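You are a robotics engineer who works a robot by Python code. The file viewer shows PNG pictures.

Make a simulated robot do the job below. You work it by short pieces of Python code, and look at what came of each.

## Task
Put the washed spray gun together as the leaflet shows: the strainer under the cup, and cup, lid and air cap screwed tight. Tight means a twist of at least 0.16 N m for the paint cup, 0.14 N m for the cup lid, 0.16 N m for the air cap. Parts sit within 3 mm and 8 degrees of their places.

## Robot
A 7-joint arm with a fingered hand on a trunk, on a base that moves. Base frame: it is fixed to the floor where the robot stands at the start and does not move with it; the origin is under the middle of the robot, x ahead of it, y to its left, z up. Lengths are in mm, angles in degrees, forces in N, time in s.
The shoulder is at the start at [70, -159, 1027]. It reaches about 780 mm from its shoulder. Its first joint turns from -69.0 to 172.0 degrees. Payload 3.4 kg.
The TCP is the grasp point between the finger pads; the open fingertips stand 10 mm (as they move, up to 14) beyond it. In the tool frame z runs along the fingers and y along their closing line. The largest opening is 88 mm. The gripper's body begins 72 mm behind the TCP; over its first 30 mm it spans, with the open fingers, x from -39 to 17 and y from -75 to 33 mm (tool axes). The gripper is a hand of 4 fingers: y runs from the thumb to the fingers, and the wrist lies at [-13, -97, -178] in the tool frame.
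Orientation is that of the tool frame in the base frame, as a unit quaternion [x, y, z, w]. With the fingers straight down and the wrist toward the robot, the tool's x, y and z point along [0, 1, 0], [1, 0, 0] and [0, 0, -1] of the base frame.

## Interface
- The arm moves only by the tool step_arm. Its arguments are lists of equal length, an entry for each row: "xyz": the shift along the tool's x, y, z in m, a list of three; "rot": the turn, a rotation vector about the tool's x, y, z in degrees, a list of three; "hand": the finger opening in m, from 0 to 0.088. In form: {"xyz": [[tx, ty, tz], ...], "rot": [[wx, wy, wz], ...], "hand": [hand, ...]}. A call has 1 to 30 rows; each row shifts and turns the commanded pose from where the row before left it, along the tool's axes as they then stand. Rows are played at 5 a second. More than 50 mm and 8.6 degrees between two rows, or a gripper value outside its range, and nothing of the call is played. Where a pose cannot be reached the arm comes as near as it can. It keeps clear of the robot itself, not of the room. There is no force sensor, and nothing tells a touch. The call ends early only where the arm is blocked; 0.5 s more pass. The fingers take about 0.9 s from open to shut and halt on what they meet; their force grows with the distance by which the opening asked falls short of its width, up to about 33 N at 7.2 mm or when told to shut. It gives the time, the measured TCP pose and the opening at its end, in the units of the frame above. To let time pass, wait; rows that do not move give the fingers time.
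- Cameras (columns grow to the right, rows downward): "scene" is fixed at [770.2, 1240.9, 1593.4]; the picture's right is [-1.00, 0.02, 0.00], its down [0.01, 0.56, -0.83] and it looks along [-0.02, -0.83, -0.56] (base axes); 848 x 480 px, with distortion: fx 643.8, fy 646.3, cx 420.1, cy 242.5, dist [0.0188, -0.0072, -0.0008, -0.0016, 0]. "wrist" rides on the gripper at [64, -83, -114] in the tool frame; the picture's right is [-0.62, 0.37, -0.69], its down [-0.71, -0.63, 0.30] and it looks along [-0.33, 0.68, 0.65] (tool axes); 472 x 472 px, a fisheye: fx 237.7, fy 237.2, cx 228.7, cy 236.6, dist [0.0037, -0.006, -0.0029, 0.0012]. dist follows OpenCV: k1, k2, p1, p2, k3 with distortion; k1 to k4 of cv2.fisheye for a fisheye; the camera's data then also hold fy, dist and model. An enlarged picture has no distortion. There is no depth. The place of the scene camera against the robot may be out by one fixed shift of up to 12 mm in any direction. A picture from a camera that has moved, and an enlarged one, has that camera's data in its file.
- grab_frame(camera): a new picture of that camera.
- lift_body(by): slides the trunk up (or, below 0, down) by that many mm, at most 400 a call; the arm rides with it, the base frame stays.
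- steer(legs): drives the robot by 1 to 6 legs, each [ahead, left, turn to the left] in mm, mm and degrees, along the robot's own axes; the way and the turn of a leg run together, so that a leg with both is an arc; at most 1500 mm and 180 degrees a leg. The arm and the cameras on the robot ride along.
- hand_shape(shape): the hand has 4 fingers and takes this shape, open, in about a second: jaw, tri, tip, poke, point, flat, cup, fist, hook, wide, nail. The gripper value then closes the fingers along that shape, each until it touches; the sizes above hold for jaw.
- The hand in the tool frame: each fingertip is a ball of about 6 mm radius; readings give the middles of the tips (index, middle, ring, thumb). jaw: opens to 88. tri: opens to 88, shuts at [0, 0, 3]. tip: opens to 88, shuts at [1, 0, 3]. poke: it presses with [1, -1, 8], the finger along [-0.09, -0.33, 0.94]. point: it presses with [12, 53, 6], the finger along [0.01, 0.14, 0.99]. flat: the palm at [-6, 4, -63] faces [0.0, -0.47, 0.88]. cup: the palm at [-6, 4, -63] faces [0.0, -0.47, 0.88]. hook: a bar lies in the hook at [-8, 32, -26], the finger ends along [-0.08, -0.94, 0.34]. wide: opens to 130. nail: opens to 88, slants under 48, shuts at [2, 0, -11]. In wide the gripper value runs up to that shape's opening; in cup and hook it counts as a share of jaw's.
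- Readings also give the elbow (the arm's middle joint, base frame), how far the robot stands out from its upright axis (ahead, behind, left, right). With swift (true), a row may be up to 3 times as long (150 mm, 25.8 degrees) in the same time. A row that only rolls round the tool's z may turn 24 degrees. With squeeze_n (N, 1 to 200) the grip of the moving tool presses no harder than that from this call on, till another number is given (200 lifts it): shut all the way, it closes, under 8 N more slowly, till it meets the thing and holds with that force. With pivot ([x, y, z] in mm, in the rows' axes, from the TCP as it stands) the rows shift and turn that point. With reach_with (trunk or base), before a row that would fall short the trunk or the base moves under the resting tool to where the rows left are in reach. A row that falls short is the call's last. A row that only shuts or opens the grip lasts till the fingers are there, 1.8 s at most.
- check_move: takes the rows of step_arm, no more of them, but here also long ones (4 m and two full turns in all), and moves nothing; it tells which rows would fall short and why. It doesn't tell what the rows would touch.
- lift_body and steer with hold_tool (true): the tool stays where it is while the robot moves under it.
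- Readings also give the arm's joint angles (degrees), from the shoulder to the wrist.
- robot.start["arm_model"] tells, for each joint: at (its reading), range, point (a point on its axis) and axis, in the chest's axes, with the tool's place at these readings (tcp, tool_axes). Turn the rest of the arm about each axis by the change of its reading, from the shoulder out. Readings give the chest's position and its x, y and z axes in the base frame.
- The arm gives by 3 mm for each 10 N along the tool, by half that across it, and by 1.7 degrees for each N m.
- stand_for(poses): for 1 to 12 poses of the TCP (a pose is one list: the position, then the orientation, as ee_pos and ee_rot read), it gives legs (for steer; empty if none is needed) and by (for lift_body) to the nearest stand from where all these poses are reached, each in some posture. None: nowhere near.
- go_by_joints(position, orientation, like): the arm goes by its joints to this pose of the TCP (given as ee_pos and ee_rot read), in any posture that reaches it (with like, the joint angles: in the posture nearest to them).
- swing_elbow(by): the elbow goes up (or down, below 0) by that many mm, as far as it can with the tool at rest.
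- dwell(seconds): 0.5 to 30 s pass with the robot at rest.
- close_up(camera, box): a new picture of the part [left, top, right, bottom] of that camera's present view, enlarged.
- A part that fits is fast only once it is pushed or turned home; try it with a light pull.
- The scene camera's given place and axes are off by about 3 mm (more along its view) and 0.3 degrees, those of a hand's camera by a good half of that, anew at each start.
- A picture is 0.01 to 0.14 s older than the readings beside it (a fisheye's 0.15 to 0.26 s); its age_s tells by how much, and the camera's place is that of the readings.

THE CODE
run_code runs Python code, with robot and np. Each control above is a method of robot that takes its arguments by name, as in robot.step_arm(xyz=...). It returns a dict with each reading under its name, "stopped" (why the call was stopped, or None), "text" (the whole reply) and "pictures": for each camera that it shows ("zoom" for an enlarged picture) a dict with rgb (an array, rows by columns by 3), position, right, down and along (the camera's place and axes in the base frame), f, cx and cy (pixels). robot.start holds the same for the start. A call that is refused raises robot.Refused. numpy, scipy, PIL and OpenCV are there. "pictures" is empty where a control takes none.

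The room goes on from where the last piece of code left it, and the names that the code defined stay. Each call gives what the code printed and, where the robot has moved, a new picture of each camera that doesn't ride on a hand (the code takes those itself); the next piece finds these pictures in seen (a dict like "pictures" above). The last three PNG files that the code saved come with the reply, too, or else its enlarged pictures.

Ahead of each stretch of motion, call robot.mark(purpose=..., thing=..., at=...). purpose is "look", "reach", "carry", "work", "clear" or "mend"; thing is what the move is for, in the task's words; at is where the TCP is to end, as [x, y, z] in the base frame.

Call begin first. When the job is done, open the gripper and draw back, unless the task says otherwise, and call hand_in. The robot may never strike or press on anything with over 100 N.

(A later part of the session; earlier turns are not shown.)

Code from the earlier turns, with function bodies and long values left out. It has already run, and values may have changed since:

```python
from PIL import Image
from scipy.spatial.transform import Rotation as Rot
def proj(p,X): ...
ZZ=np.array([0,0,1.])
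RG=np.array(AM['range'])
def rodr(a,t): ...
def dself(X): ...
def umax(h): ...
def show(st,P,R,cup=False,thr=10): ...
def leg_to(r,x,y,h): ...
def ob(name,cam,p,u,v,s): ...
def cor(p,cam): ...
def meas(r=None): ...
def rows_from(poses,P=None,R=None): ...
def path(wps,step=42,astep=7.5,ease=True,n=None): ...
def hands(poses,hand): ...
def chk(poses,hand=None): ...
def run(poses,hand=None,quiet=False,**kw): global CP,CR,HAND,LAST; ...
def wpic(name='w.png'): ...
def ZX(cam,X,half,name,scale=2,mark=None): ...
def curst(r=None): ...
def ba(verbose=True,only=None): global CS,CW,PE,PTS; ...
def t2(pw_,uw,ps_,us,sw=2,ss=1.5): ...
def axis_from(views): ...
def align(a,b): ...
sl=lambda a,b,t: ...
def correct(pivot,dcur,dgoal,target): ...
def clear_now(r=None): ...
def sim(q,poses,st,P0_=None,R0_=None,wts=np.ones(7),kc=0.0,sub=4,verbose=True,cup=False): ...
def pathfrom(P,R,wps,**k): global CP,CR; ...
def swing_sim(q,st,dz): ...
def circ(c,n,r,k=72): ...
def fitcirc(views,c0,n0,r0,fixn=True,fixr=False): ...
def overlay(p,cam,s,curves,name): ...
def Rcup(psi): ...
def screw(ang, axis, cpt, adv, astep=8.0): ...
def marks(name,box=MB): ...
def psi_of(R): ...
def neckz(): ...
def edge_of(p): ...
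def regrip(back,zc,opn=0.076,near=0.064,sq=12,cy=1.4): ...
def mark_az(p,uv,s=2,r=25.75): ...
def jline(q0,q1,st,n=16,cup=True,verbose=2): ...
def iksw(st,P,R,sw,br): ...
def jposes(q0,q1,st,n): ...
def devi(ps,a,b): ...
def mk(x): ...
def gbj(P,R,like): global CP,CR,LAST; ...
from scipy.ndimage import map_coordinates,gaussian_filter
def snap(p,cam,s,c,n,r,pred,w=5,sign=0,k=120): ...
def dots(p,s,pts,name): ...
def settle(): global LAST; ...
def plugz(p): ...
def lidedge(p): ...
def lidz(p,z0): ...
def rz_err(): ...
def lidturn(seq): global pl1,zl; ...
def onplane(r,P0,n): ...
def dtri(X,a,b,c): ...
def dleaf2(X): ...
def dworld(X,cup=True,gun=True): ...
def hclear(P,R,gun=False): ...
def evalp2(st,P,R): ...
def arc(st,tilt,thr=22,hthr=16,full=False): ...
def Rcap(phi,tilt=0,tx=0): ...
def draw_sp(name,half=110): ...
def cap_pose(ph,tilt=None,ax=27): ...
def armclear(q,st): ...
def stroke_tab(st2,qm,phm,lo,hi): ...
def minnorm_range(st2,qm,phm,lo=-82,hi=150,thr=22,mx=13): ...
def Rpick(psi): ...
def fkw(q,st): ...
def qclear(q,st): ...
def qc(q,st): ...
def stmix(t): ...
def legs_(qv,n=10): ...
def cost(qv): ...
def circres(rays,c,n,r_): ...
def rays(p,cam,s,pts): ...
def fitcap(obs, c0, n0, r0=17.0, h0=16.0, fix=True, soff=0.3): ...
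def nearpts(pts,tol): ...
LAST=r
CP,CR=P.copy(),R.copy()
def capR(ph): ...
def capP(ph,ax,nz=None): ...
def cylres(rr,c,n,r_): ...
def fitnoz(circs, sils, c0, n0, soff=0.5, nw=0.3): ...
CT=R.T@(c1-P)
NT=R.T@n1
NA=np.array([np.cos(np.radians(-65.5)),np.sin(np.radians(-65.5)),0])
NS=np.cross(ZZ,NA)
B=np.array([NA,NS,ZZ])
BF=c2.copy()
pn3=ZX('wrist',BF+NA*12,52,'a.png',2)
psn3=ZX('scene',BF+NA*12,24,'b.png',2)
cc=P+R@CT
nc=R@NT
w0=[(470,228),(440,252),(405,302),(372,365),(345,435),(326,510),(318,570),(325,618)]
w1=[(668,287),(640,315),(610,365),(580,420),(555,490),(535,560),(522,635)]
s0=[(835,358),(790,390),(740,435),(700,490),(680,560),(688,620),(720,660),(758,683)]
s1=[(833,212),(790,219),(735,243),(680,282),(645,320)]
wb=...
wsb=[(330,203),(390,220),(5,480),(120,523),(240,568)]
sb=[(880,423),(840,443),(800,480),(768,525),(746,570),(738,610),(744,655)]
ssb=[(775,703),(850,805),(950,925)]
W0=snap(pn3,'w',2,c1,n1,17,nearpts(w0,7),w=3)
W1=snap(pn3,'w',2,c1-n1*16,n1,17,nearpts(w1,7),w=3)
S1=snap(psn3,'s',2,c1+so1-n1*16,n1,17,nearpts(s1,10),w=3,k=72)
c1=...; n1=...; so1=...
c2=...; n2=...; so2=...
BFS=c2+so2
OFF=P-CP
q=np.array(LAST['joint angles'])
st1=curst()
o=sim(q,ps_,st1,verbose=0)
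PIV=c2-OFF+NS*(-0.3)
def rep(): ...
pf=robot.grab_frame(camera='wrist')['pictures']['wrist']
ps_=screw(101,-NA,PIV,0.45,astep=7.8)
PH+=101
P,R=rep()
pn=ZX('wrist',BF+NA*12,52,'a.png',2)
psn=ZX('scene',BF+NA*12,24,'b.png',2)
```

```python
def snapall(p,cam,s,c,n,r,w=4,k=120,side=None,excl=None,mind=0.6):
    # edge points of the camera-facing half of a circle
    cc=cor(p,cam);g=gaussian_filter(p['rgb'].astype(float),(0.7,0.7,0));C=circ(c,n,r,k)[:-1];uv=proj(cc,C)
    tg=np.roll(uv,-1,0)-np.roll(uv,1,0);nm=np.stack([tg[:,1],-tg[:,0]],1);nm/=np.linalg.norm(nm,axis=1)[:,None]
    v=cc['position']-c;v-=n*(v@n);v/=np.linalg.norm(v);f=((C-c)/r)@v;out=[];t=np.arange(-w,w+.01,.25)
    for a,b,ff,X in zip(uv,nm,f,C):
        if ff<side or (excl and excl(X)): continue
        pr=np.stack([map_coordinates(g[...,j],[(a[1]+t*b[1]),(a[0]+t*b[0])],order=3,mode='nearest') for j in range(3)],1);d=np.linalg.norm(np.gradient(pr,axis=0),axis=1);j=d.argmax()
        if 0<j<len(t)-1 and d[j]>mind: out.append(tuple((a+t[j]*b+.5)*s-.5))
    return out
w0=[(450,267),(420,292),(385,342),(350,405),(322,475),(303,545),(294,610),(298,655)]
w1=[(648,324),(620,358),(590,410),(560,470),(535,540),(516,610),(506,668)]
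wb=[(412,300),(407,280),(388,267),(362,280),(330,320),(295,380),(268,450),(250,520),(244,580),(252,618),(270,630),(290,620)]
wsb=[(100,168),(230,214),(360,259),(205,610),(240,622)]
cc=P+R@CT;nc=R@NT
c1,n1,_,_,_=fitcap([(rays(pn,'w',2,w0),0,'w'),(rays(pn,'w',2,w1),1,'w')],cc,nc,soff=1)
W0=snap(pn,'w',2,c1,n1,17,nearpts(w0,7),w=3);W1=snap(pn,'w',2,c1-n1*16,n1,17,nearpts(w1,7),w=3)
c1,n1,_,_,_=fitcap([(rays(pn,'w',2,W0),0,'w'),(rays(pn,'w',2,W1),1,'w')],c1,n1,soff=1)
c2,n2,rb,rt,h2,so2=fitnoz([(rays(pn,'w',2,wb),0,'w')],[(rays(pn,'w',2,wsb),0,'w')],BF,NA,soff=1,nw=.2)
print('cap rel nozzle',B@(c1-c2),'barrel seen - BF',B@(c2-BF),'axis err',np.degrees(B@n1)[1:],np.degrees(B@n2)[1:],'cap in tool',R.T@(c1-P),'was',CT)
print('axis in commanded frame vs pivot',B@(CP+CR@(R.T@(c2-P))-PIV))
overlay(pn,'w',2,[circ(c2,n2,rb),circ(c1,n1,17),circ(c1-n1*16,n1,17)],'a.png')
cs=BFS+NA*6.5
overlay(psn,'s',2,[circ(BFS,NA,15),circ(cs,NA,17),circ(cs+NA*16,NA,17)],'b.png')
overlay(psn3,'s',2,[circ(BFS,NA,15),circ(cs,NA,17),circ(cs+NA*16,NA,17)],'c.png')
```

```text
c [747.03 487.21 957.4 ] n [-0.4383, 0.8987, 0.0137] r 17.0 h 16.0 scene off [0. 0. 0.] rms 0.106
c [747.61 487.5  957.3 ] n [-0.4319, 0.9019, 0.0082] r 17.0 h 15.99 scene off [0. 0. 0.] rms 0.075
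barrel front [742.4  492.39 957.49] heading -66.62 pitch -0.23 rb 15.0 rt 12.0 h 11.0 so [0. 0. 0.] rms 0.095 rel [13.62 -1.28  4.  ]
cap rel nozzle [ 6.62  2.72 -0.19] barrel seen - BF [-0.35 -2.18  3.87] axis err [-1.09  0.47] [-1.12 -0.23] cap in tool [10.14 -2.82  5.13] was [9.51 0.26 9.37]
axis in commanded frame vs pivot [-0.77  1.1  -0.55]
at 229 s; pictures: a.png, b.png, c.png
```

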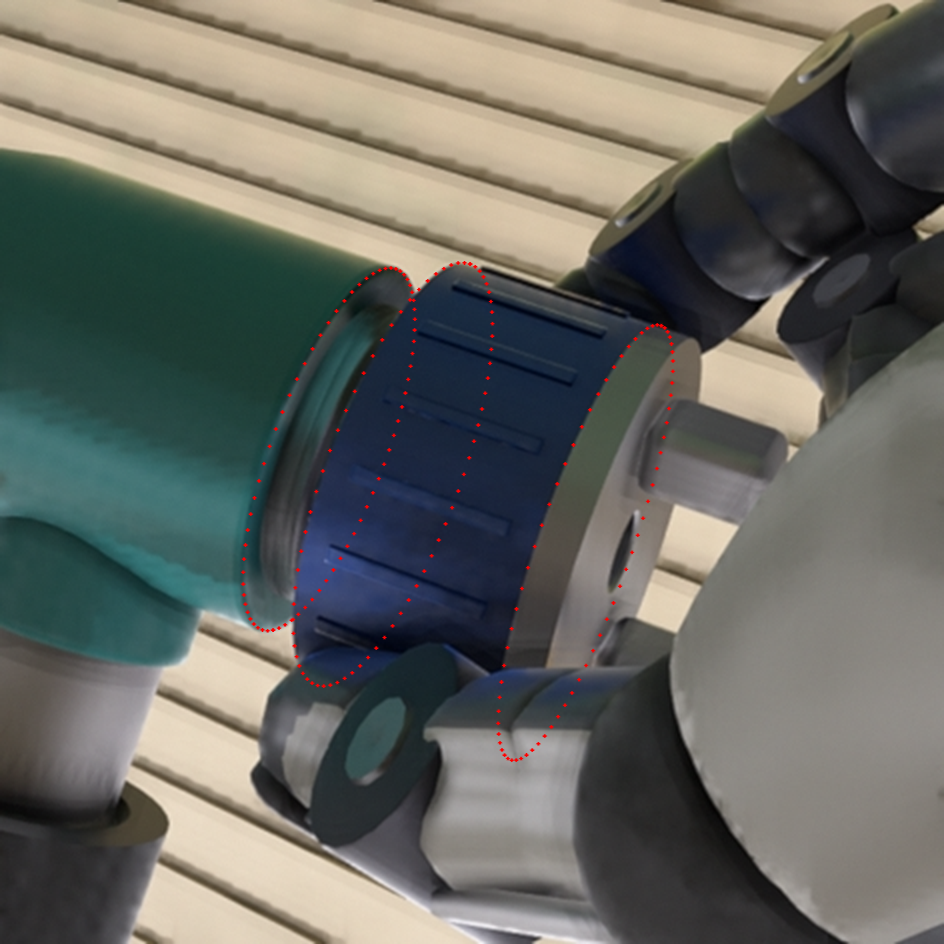

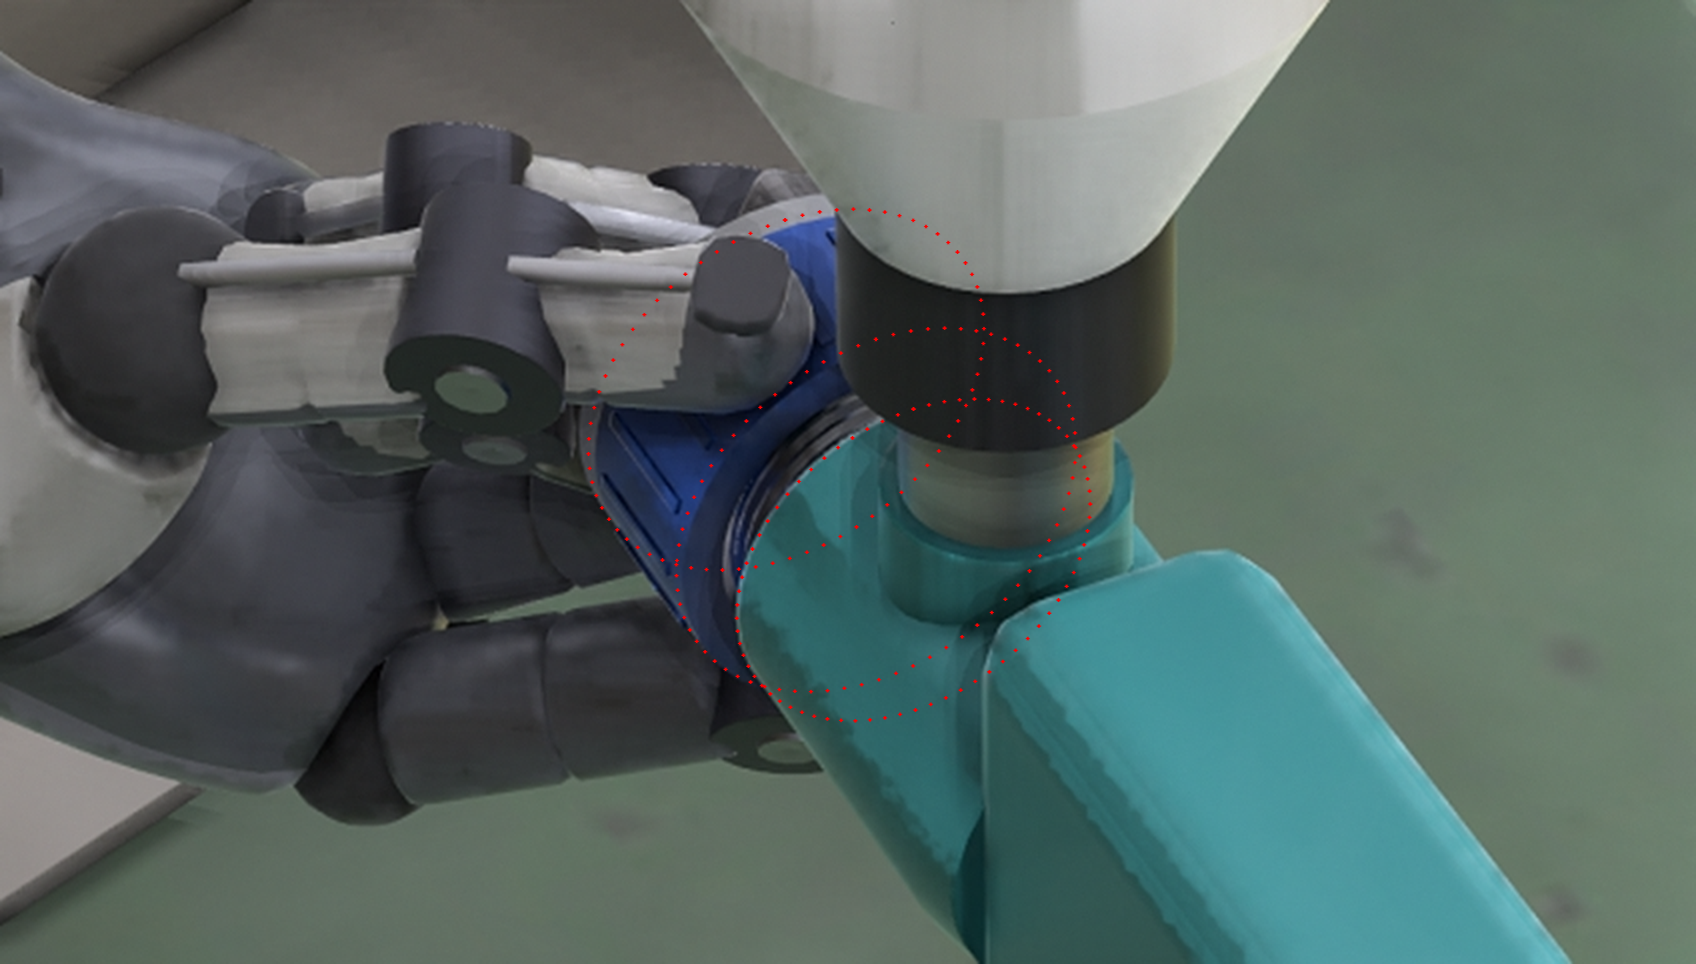

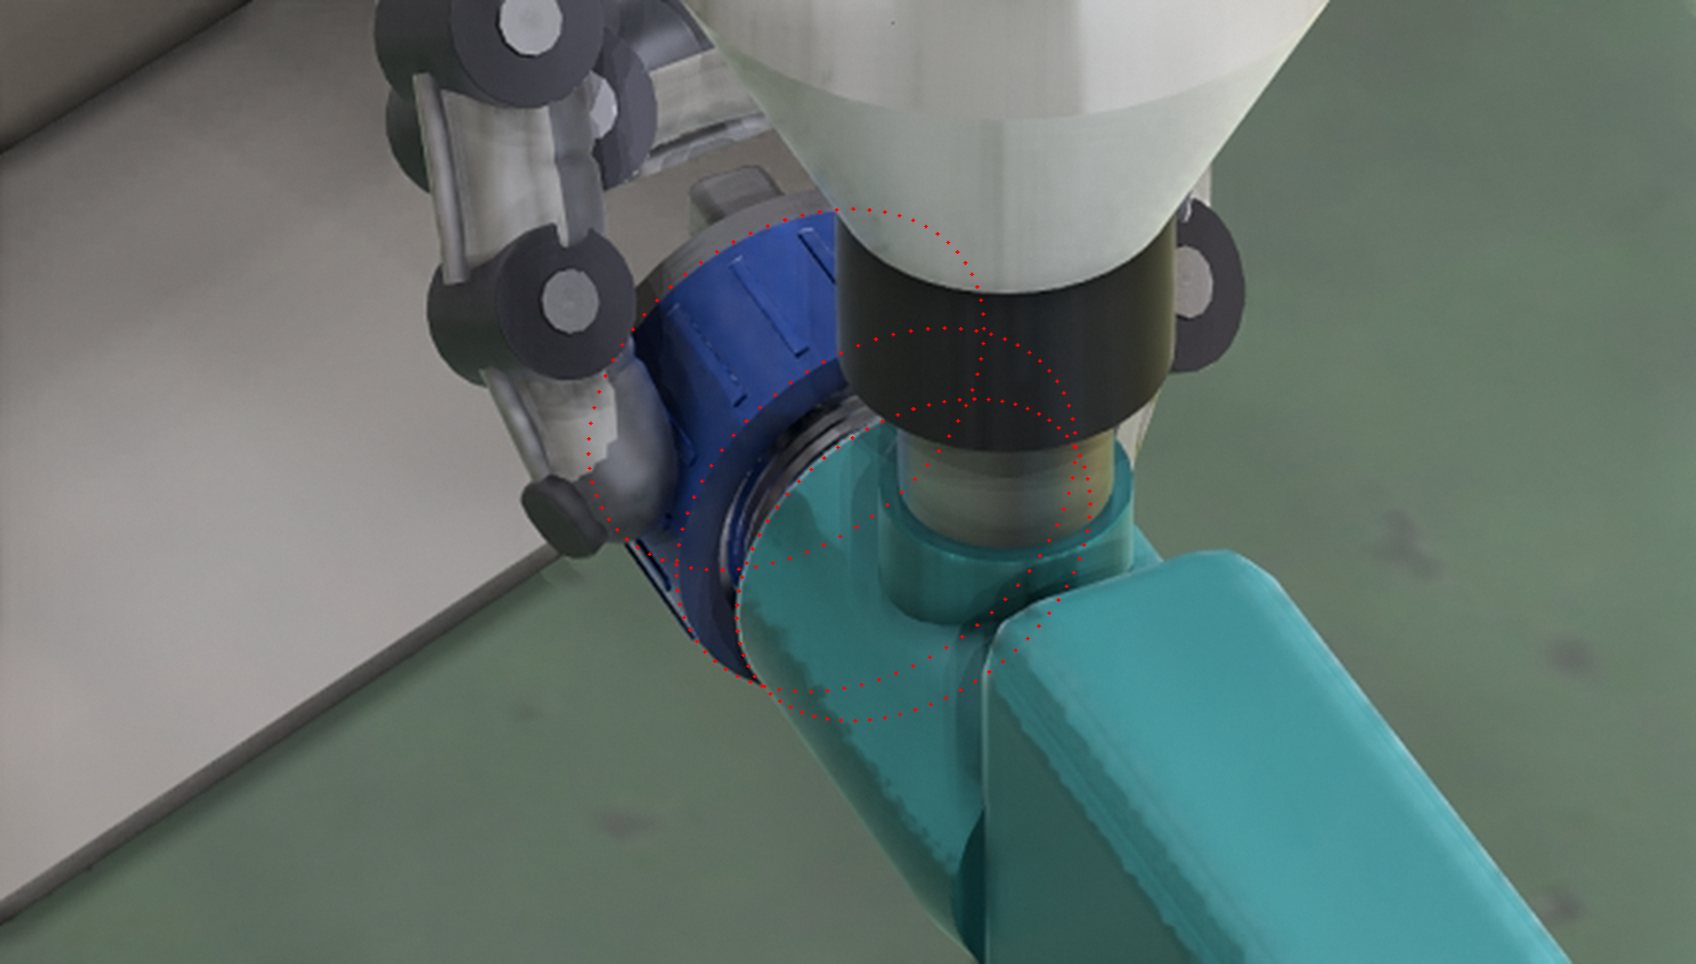

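```python
print(RG)
q=np.array(LAST['joint angles']);P,R=meas()
# true pose ~ commanded pose shifted by (BF - PIV) laterally
TRUE=BF-PIV;TRUE-=NA*(TRUE@NA);print(TRUE, B@(CP+TRUE-BF))
ps_=screw(-180,-NA,PIV,-2.5,astep=7.5)
o=sim(q,ps_,st1,verbose=0)
for k,a in enumerate(o):
    h_=hclear(ps_[k][0]+TRUE,ps_[k][1]);h2_=hclear(ps_[k][0]+TRUE+NA*3,ps_[k][1]);h3_=hclear(ps_[k][0]+TRUE-NA*5,ps_[k][1])
    print(round(130-180*(k+1)/len(o)),a[0].round(),round(float(h_.min())),h_.argmin(),'| +3:',round(float(h2_.min())),h2_.argmin(),'| -5:',round(float(h3_.min())),h3_.argmin(),np.round(armclear(a[0],st1)),round(a[4],1))
chk(ps_,0.041);
```

```text
[[ -66.  170.]
 [ -23.  147.]
 [-147.  147.]
 [   2.  144.]
 [-164.  164.]
 [-115.  115.]
 [-172.  172.]]
[0.32 0.15 0.05] [15.51 -0.68 -0.48]
122 [ 96.  30.  21.  71.  39. -79.  58.] 28 14 | +3: 30 14 | -5: 26 14 [ 44. 104.  36.] 0.0
115 [101.  31.  19.  75.  37. -72.  55.] 26 14 | +3: 27 14 | -5: 24 14 [ 53. 106.  43.] 0.0
108 [105.  31.  17.  80.  35. -65.  51.] 25 14 | +3: 26 14 | -5: 23 14 [ 60. 106.  50.] 0.0
100 [110.  31.  15.  85.  34. -58.  48.] 24 14 | +3: 25 14 | -5: 22 14 [ 64. 106.  54.] 0.0
92 [114.  31.  14.  90.  33. -51.  45.] 24 14 | +3: 25 14 | -5: 22 14 [ 66. 105.  54.] 0.0
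85 [118.  31.  13.  94.  32. -43.  43.] 24 14 | +3: 25 14 | -5: 22 14 [ 63. 105.  50.] 0.0
78 [122.  30.  13.  99.  31. -34.  40.] 25 12 | +3: 27 14 | -5: 22 12 [ 59. 103.  45.] 0.0
70 [125.  30.  12. 104.  31. -26.  37.] 25 12 | +3: 27 12 | -5: 22 12 [ 57. 103.  40.] 0.0
62 [127.  30.  13. 108.  30. -17.  34.] 26 12 | +3: 24 1 | -5: 23 12 [ 56. 102.  36.] 0.0
55 [129.  31.  14. 112.  29.  -7.  32.] 20 1 | +3: 18 1 | -5: 24 12 [ 56. 103.  32.] 0.0
48 [130.  31.  15. 116.  28.   2.  30.] 18 1 | +3: 15 1 | -5: 22 1 [ 56. 103.  28.] 0.0
40 [130.  31.  17. 120.  25.  12.  28.] 18 1 | +3: 16 1 | -5: 15 5 [ 58. 103.  24.] 0.0
32 [130.  31.  18. 123.  23.  22.  28.] 18 5 | +3: 19 1 | -5: 13 5 [ 60. 101.  21.] 0.0
25 [129.  29.  20. 126.  21.  32.  28.] 22 5 | +3: 25 5 | -5: 17 5 [64. 97. 18.] 0.0
18 [128.  26.  20. 128.  19.  42.  28.] 30 5 | +3: 31 2 | -5: 26 5 [68. 91. 16.] 0.0
10 [126.  23.  21. 130.  17.  51.  28.] 37 8 | +3: 36 2 | -5: 33 8 [73. 83. 14.] 0.0
2 [124.  19.  21. 131.  17.  61.  28.] 39 8 | +3: 41 2 | -5: 35 8 [79. 74. 13.] 0.0
-5 [122.  15.  22. 131.  16.  70.  28.] 39 4 | +3: 41 4 | -5: 34 4 [86. 65. 13.] 0.0
-12 [119.  11.  21. 130.  17.  79.  27.] 38 4 | +3: 40 4 | -5: 33 4 [91. 56. 14.] 0.0
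-20 [116.   7.  21. 129.  17.  88.  27.] 36 9 | +3: 38 9 | -5: 32 9 [94. 49. 15.] 0.0
-28 [112.   3.  20. 127.  18.  96.  25.] 33 9 | +3: 35 9 | -5: 29 9 [95. 42. 17.] 0.0
-35 [109.  -1.  19. 125.  19. 103.  24.] 30 9 | +3: 32 9 | -5: 26 9 [94. 36. 12.] 0.0
-42 [106.  -5.  17. 122.  20. 109.  23.] 28 9 | +3: 30 11 | -5: 24 9 [92. 30.  6.] 0.0
-50 [103. -10.  14. 119.  23. 115.  23.] 25 11 | +3: 27 11 | -5: 22 11 [88. 22.  0.] 0.0
24 every row is in reach
fingertips at the last pose, as now bent (base frame): [[763.0, 484.0, 966.0], [746.0, 430.0, 971.0], [755.0, 419.0, 965.0], [740.0, 473.0, 936.0]]
at 229 s; pictures: scene
```

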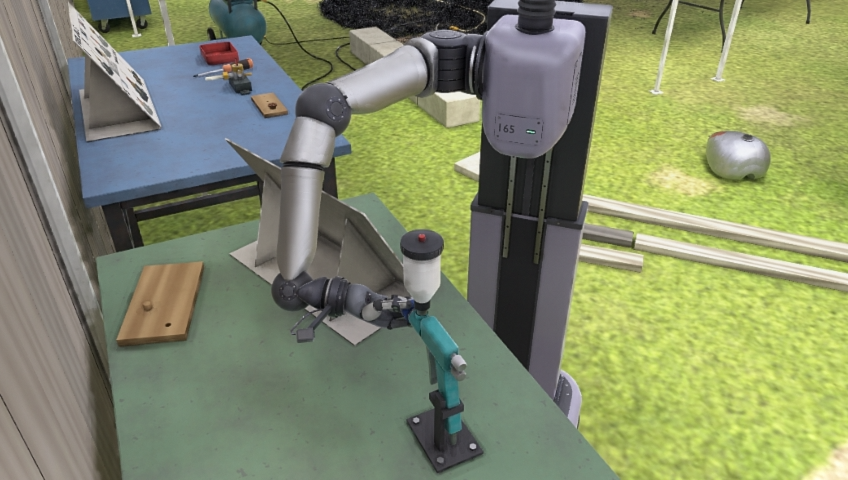

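```python
P0_,R0_,PH0=CP.copy(),CR.copy(),130
PIV0=PIV.copy()
def pose(ph,a,piv=None):
    A=rodr(-NA,np.radians(ph-PH0));return (PIV0+A@(P0_-PIV0)+NA*a+(0 if piv is None else piv),A@R0_)
def arc(ph0,ph1,a0,a1,astep=8.4,front=False):
    n=int(np.ceil(abs(ph1-ph0)/astep));w=np.ones(n+1);w[0]=.5;w[-1]=.5;t=np.cumsum(w)/w.sum()
    return [pose(ph0+(ph1-ph0)*x,a0+(a1-a0)*(min(1,x*6) if front else x)) for x in t]
AX=3.3
robot.mark(purpose="reach",thing="air cap",at=[float(x) for x in pose(-32,AX)[0].round()])
run([(CP,CR)]+arc(130,-32,0,AX,front=True),hand=0.040);PH=-32
P,R=rep();print(LAST['fingertips'])
pn=ZX('wrist',BF+NA*12,52,'a.png',2)
psn=ZX('scene',BF+NA*12,24,'b.png',2)
```

```text
t 235.2 pos [753.3 476.6 954.8] err [0.58 0.56 0.98] rot err [-0.13  0.36  0.24] w 40.4 q [110.3, 1.8, 19.4, 126.2, 17.3, 100.0, 24.1] elbow [779.7, 310.2, 1278.5] chest z 1204.1  {"joints allow a turn about the tool's z of": [360.0, -120.0]}
PH -32 off [-0.32  0.89  0.78] rot err [-0.38  0.03  0.24] tips [0.4, 25.7, 3.4] [0.1, -26.9, 3.1] 40.4
[[0.4, 25.7, 3.4], [-7.3, -3.2, -39.7], [-20.4, -6.3, -47.6], [0.1, -26.9, 3.1]]
at 236 s; pictures: scene, a.png, b.png
```

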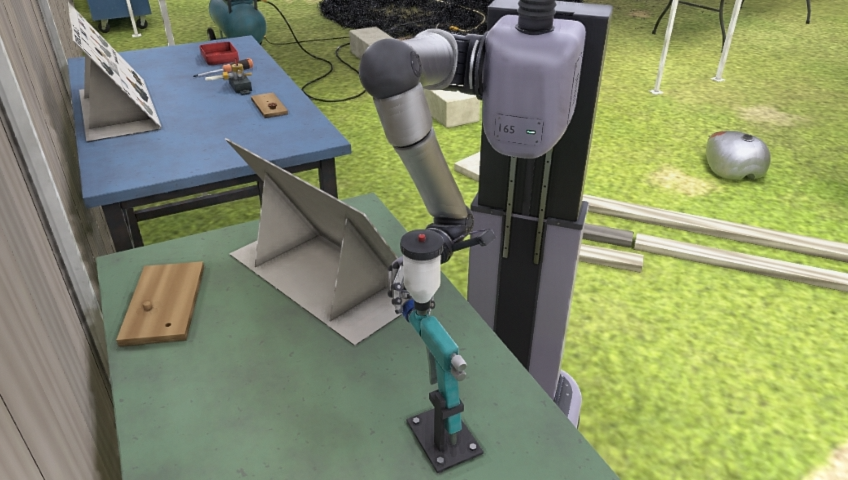

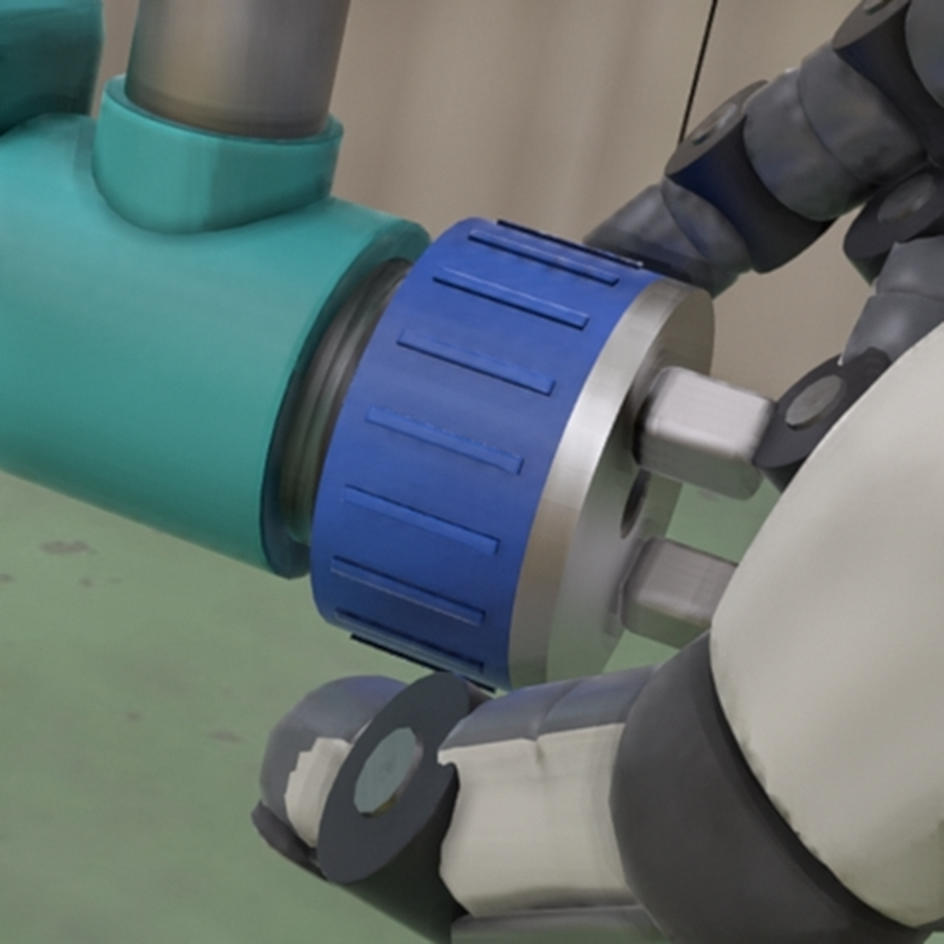

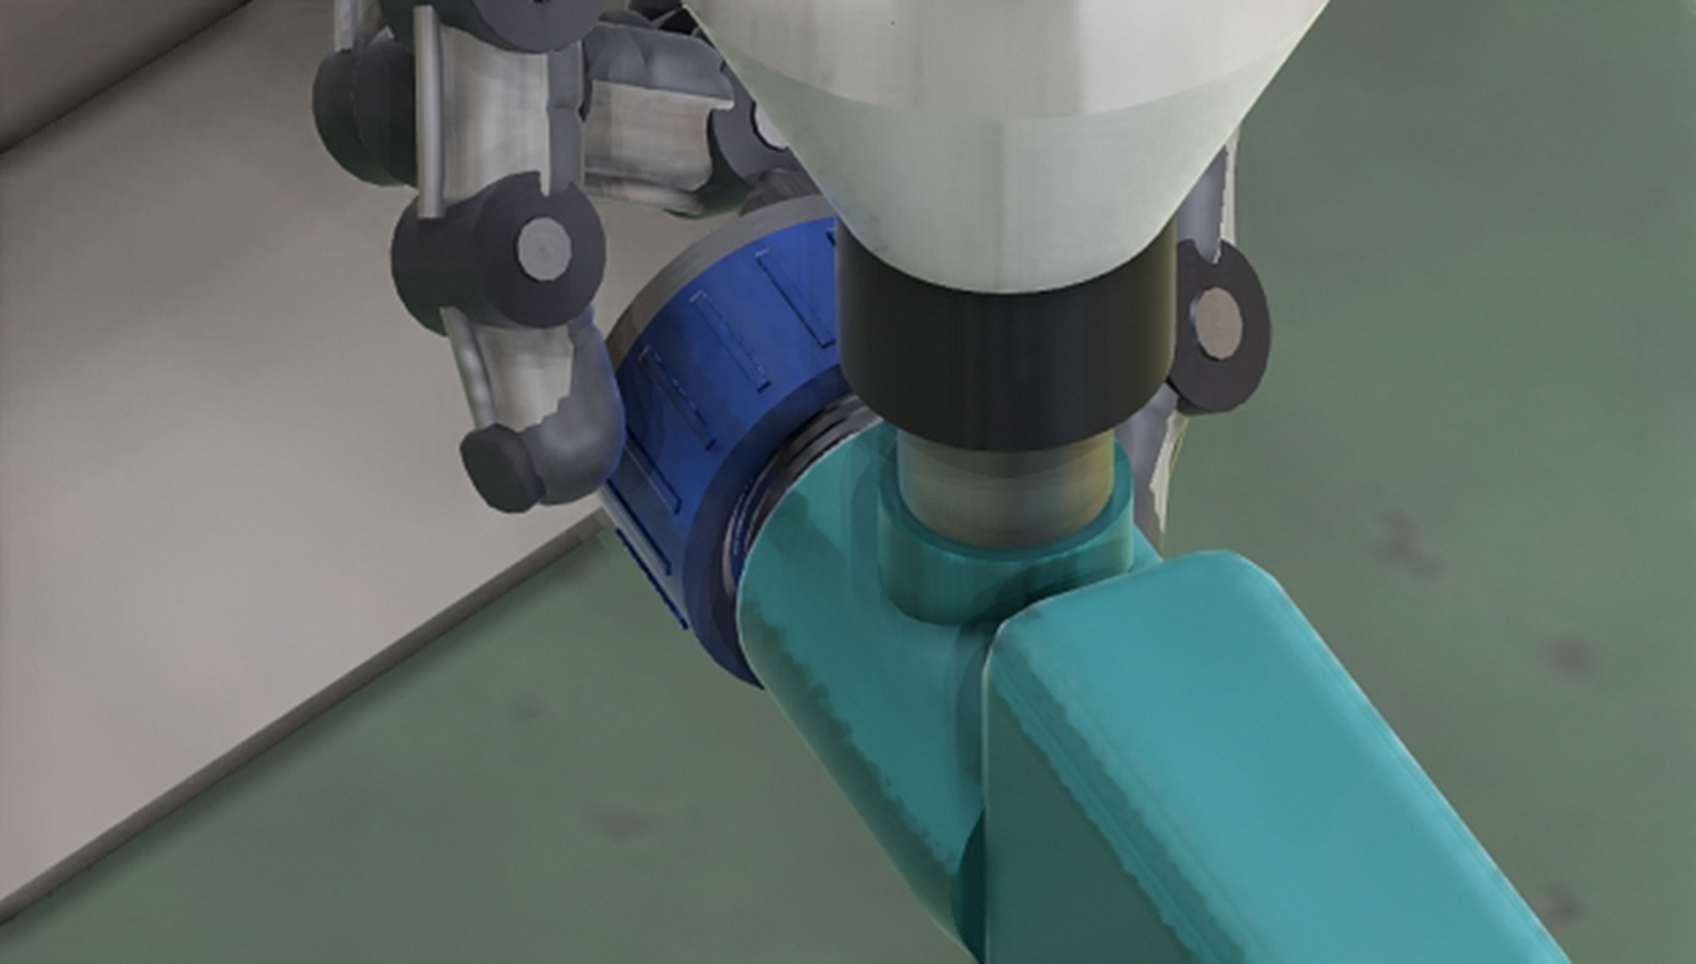

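```python
TOT=155;LOG=[]
BOXW=[float(x) for x in np.r_[proj(cor(robot.grab_frame(camera='wrist')['pictures']['wrist'],'w'),BF+NA*14)[0]-48,proj(cor(robot.grab_frame(camera='wrist')['pictures']['wrist'],'w'),BF+NA*14)[0]+48]];print(BOXW)
def shot():
    a=robot.close_up(camera='wrist',box=BOXW)['pictures']['zoom'];b=ZX('scene',BF+NA*12,24,'tmp.png',1);return a,b
def state():
    P,R=meas();e=np.degrees(B@Rot.from_matrix(R@CR.T).as_rotvec());ft=np.array(LAST['fingertips'])
    print('  TOT',TOT,'PH',PH,'t',LAST['t'],'off',B@(P-CP),'rot err',e,'index',ft[0],'thumb',ft[3],'w',LAST['gripper_width'],'q',np.round(LAST['joint angles']));return e,ft
def stroke(ph1=130,grip=True):
    global PH,AX,TOT
    robot.mark(purpose="work",thing="air cap",at=[float(x) for x in pose(ph1,AX)[0].round()])
    a1=AX-(ph1-PH)/240
    ok=run(([(CP,CR)] if grip else [])+arc(PH,ph1,AX,a1),hand=0.0,quiet=True);TOT+=ph1-PH;PH=ph1;AX=a1
    e,ft=state();LOG.append(('end',TOT)+shot());return ok,e,ft
def back(da=0.3,ph1=-32):
    global PH,AX
    robot.mark(purpose="reach",thing="air cap",at=[float(x) for x in pose(ph1,AX+da)[0].round()])
    ok=run([(CP,CR)]+arc(PH,ph1,AX,AX+da,front=True),hand=0.040,quiet=True);PH=ph1;AX+=da
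    state();LOG.append(('open',TOT)+shot());return ok
def sheet(items,name):
    from PIL import ImageDraw
    ims=[np.hstack([a['rgb'],b['rgb'][:472,200:672]]) for _,_,a,b in items];rows=[]
    if len(ims)%2: ims.append(ims[0]*0)
    im=Image.fromarray(np.vstack([np.hstack(ims[i:i+2]) for i in range(0,len(ims),2)]));d=ImageDraw.Draw(im)
    for i,it in enumerate(items): d.text((5+944*(i%2),5+472*(i//2)),f'{it[0]} {it[1]}',fill=(255,255,0))
    im.save(name)
LOG.append(('open',TOT)+shot())
ok,e,ft=stroke()
sheet(LOG,'a.png')
```

```text
[161.2561433592956, 223.82528663578523, 257.2561433592956, 319.82528663578523]
t 241.3 pos [749.9 473.1 954.9] err [-1.2  -2.95  1.8 ] rot err [0.15 0.25 0.37] w 25.8 q [92.0, 29.3, 21.6, 66.2, 41.6, -86.4, 61.2] elbow [892.4, 244.3, 1188.6] chest z 1204.6  {"joints allow a turn about the tool's z of": [30.0, -190.0]}
  TOT 317 PH 130 t 241.3 off [ 2.18 -2.32  1.8 ] rot err [-0.17  0.25  0.37] index [ 0.3 18.6  3.8] thumb [  0.2 -19.8   2.7] w 25.8 q [ 92.  29.  22.  66.  42. -86.  61.]
at 241 s; pictures: scene, tmp.png, a.png
```

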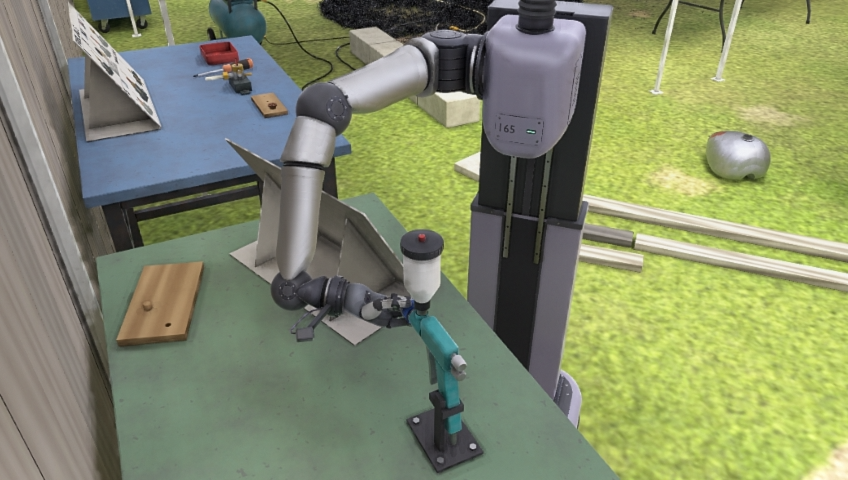

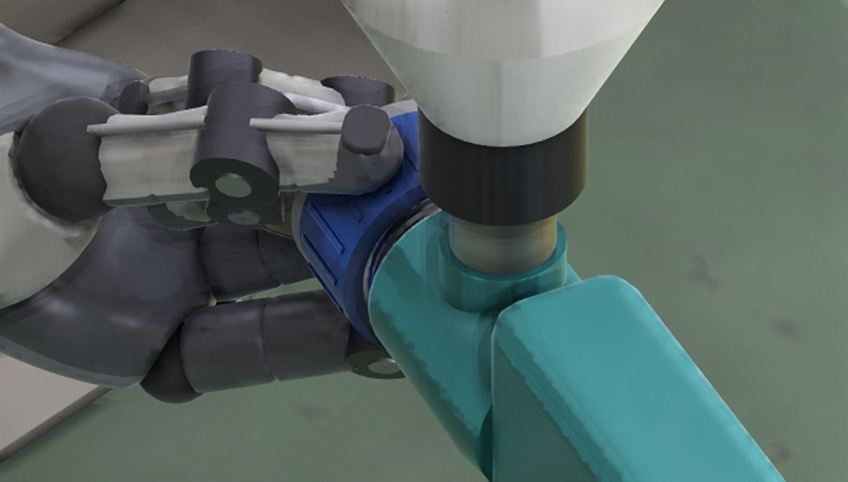

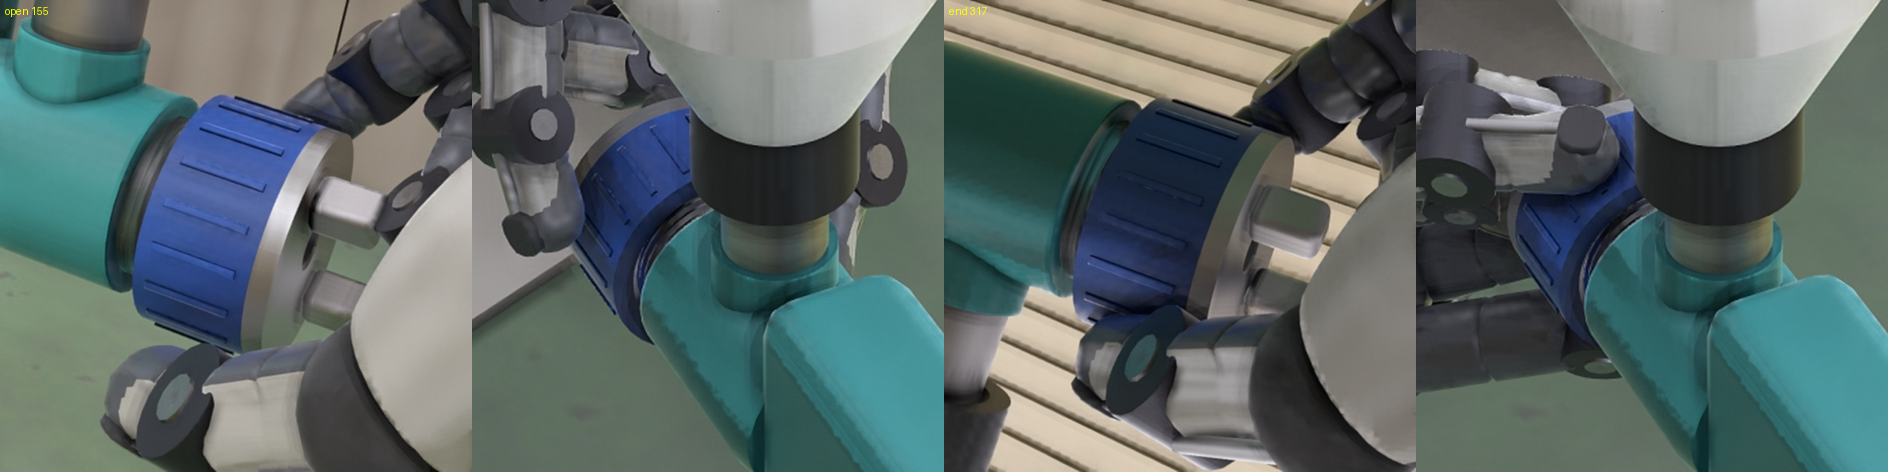

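```python
P,R=meas();ft=np.array(LAST['fingertips']);print(ft)
a,b=shot();tipsw=ft@R.T+P
cam=cor(a,'w')['position']
def ball(X,r,o): return circ(X,o-X,r,24)
overlay(a,'w',2,[ball(tipsw[0],6,cam),ball(tipsw[3],6,cam)],'a.png')
Image.fromarray(b['rgb']).resize((1696,964),Image.LANCZOS).save('b.png')
```

```text
[[  0.3  18.6   3.8]
 [ -6.7  -2.3 -48.2]
 [-22.1  -2.4 -55.9]
 [  0.2 -19.8   2.7]]
at 241 s; pictures: tmp.png, a.png, b.png
```

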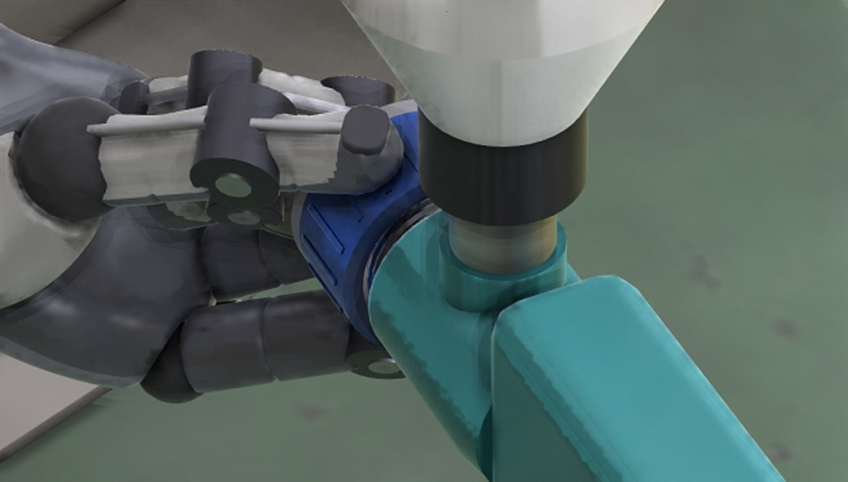

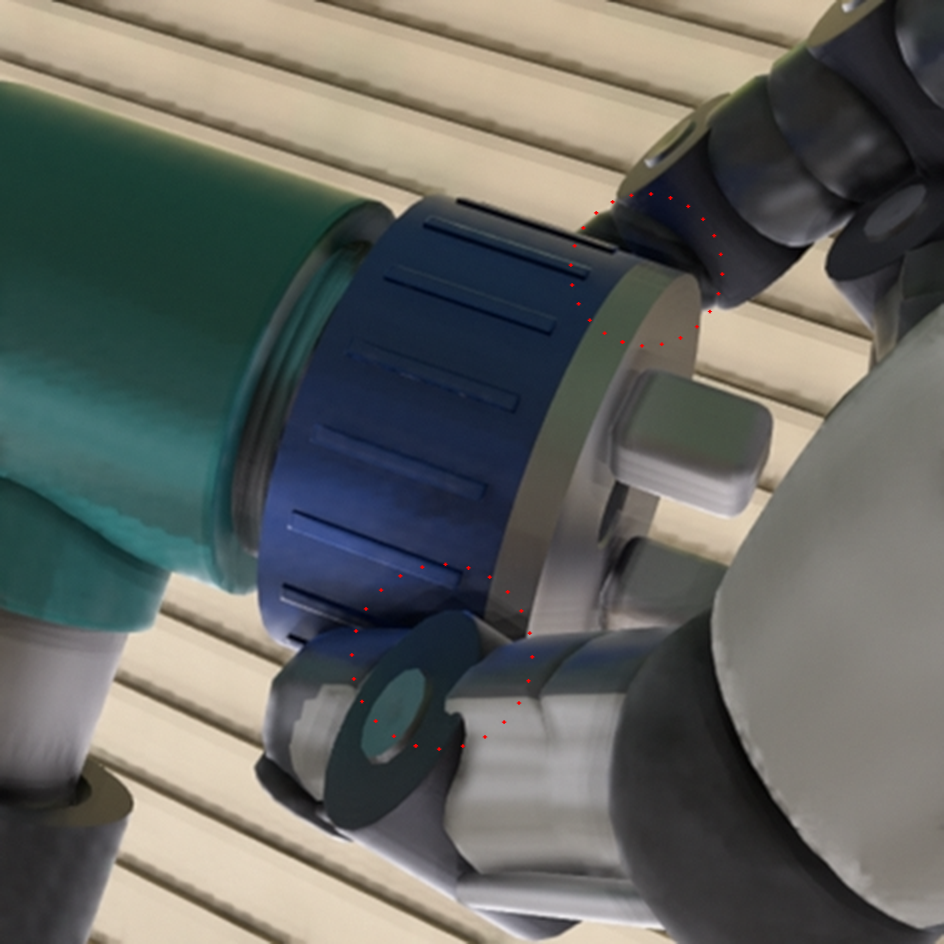

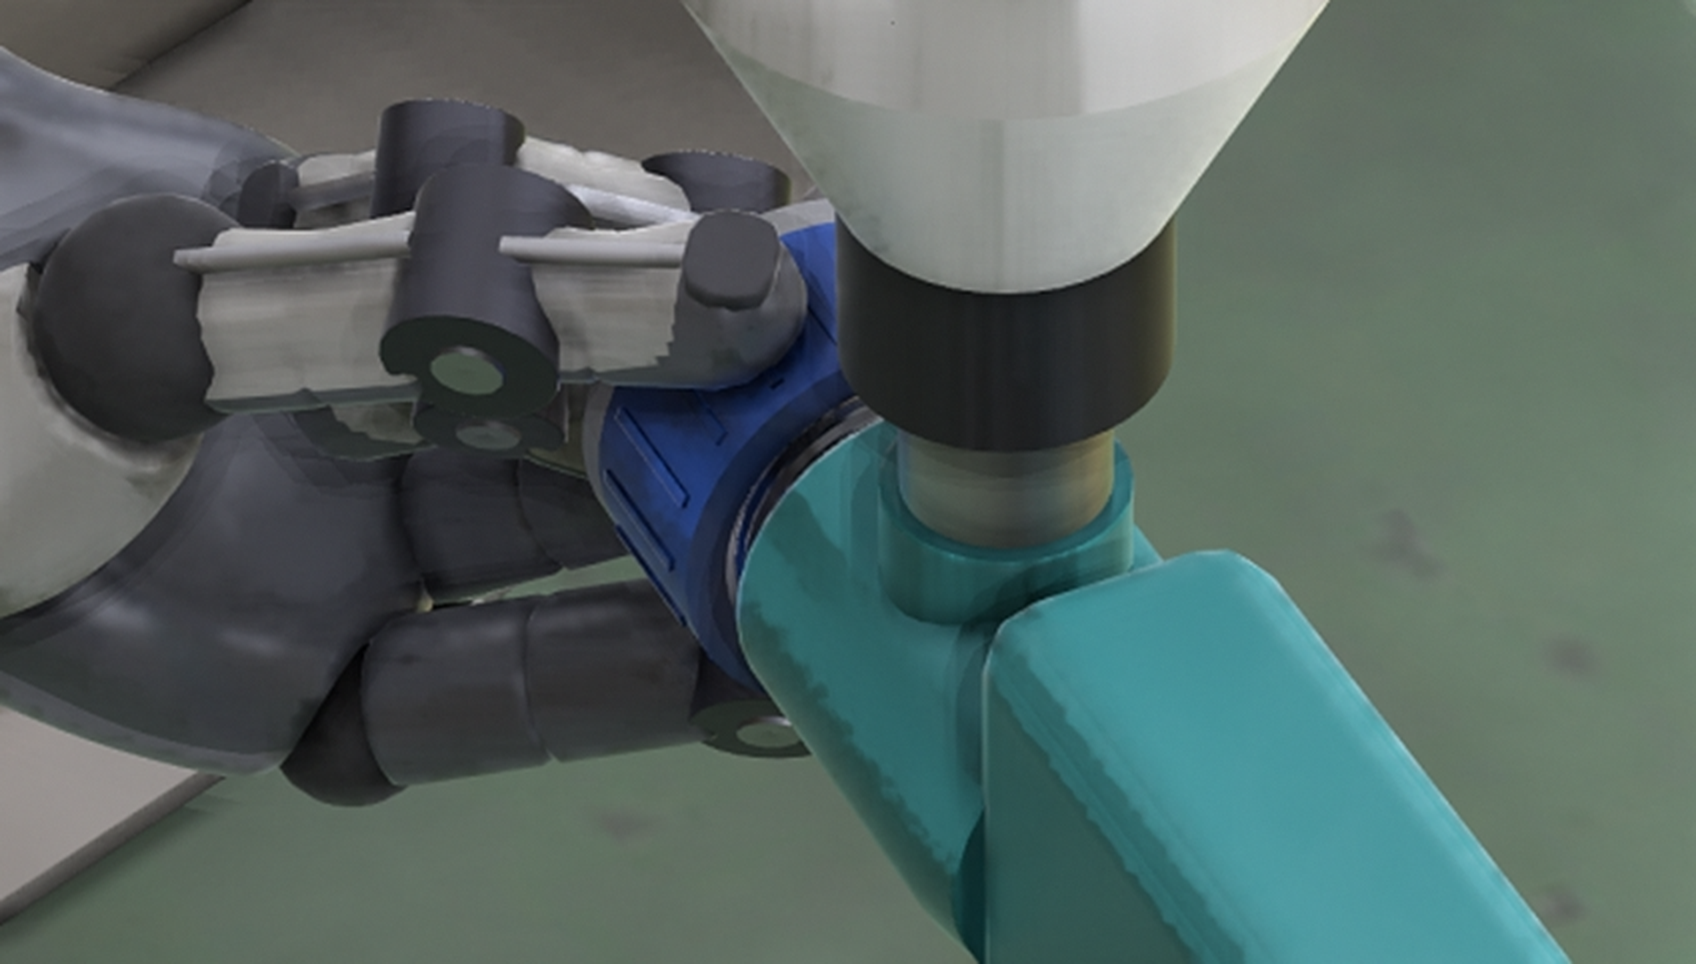

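```python
def toolcam(p):
    # pose of the tool implied by a zoom picture taken with BOXW
    C=np.stack([p['right'],p['down'],p['along']],1);return C
Cn=toolcam(a);Cto=R.T@Cn;pto=R.T@(a['position']-P)
def toolpose(p): Rr=toolcam(p)@Cto.T;return p['position']-Rr@pto,Rr
a0_=LOG[0][2];Po,Ro=toolpose(a0_);cam=cor(a0_,'w')['position']
tp=np.array([[0.4,25.7,3.4],[0.1,-26.9,3.1]])@Ro.T+Po
overlay(a0_,'w',2,[ball(tp[0],6,cam),ball(tp[1],6,cam)],'a.png')
# barrel in the tool frame at this end of the stroke
wb=[(392,215),(380,203),(362,201),(335,222),(300,265),(265,325),(235,395),(215,470),(208,540),(218,580),(238,594),(255,590)]
wsb=[(20,86),(180,145),(340,196),(175,572),(215,587)]
c2,n2,rb,rt,h2,so2=fitnoz([(rays(a,'w',2,wb),0,'w')],[(rays(a,'w',2,wsb),0,'w')],BF,NA,soff=1,nw=.2)
ct=R.T@(c2-P);nt=R.T@(-n2);bt=np.cross([0,1,0],nt);print('barrel front in tool',ct,'a',ct@nt,'b',ct@bt,'y',ct[1]-nt[1]*(ct@nt),nt,bt)
cam=cor(a,'w')['position']
overlay(a,'w',2,[circ(c2,n2,15),circ(c2+n2*5.15,n2,17),circ(c2+n2*21.15,n2,17)],'b.png')
```

```text
barrel front [742.28 492.05 959.09] heading -65.65 pitch -0.23 rb 14.99 rt 12.0 h 11.0 so [0. 0. 0.] rms 0.145 rel [13.88 -1.53  5.6 ]
barrel front in tool [13.1  -4.02 15.72] a 20.423139970754626 b -1.9811457018663676 y -3.695981400740469 [ 0.71 -0.02  0.7 ] [ 0.7   0.   -0.71]
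at 241 s; pictures: a.png, b.png
```

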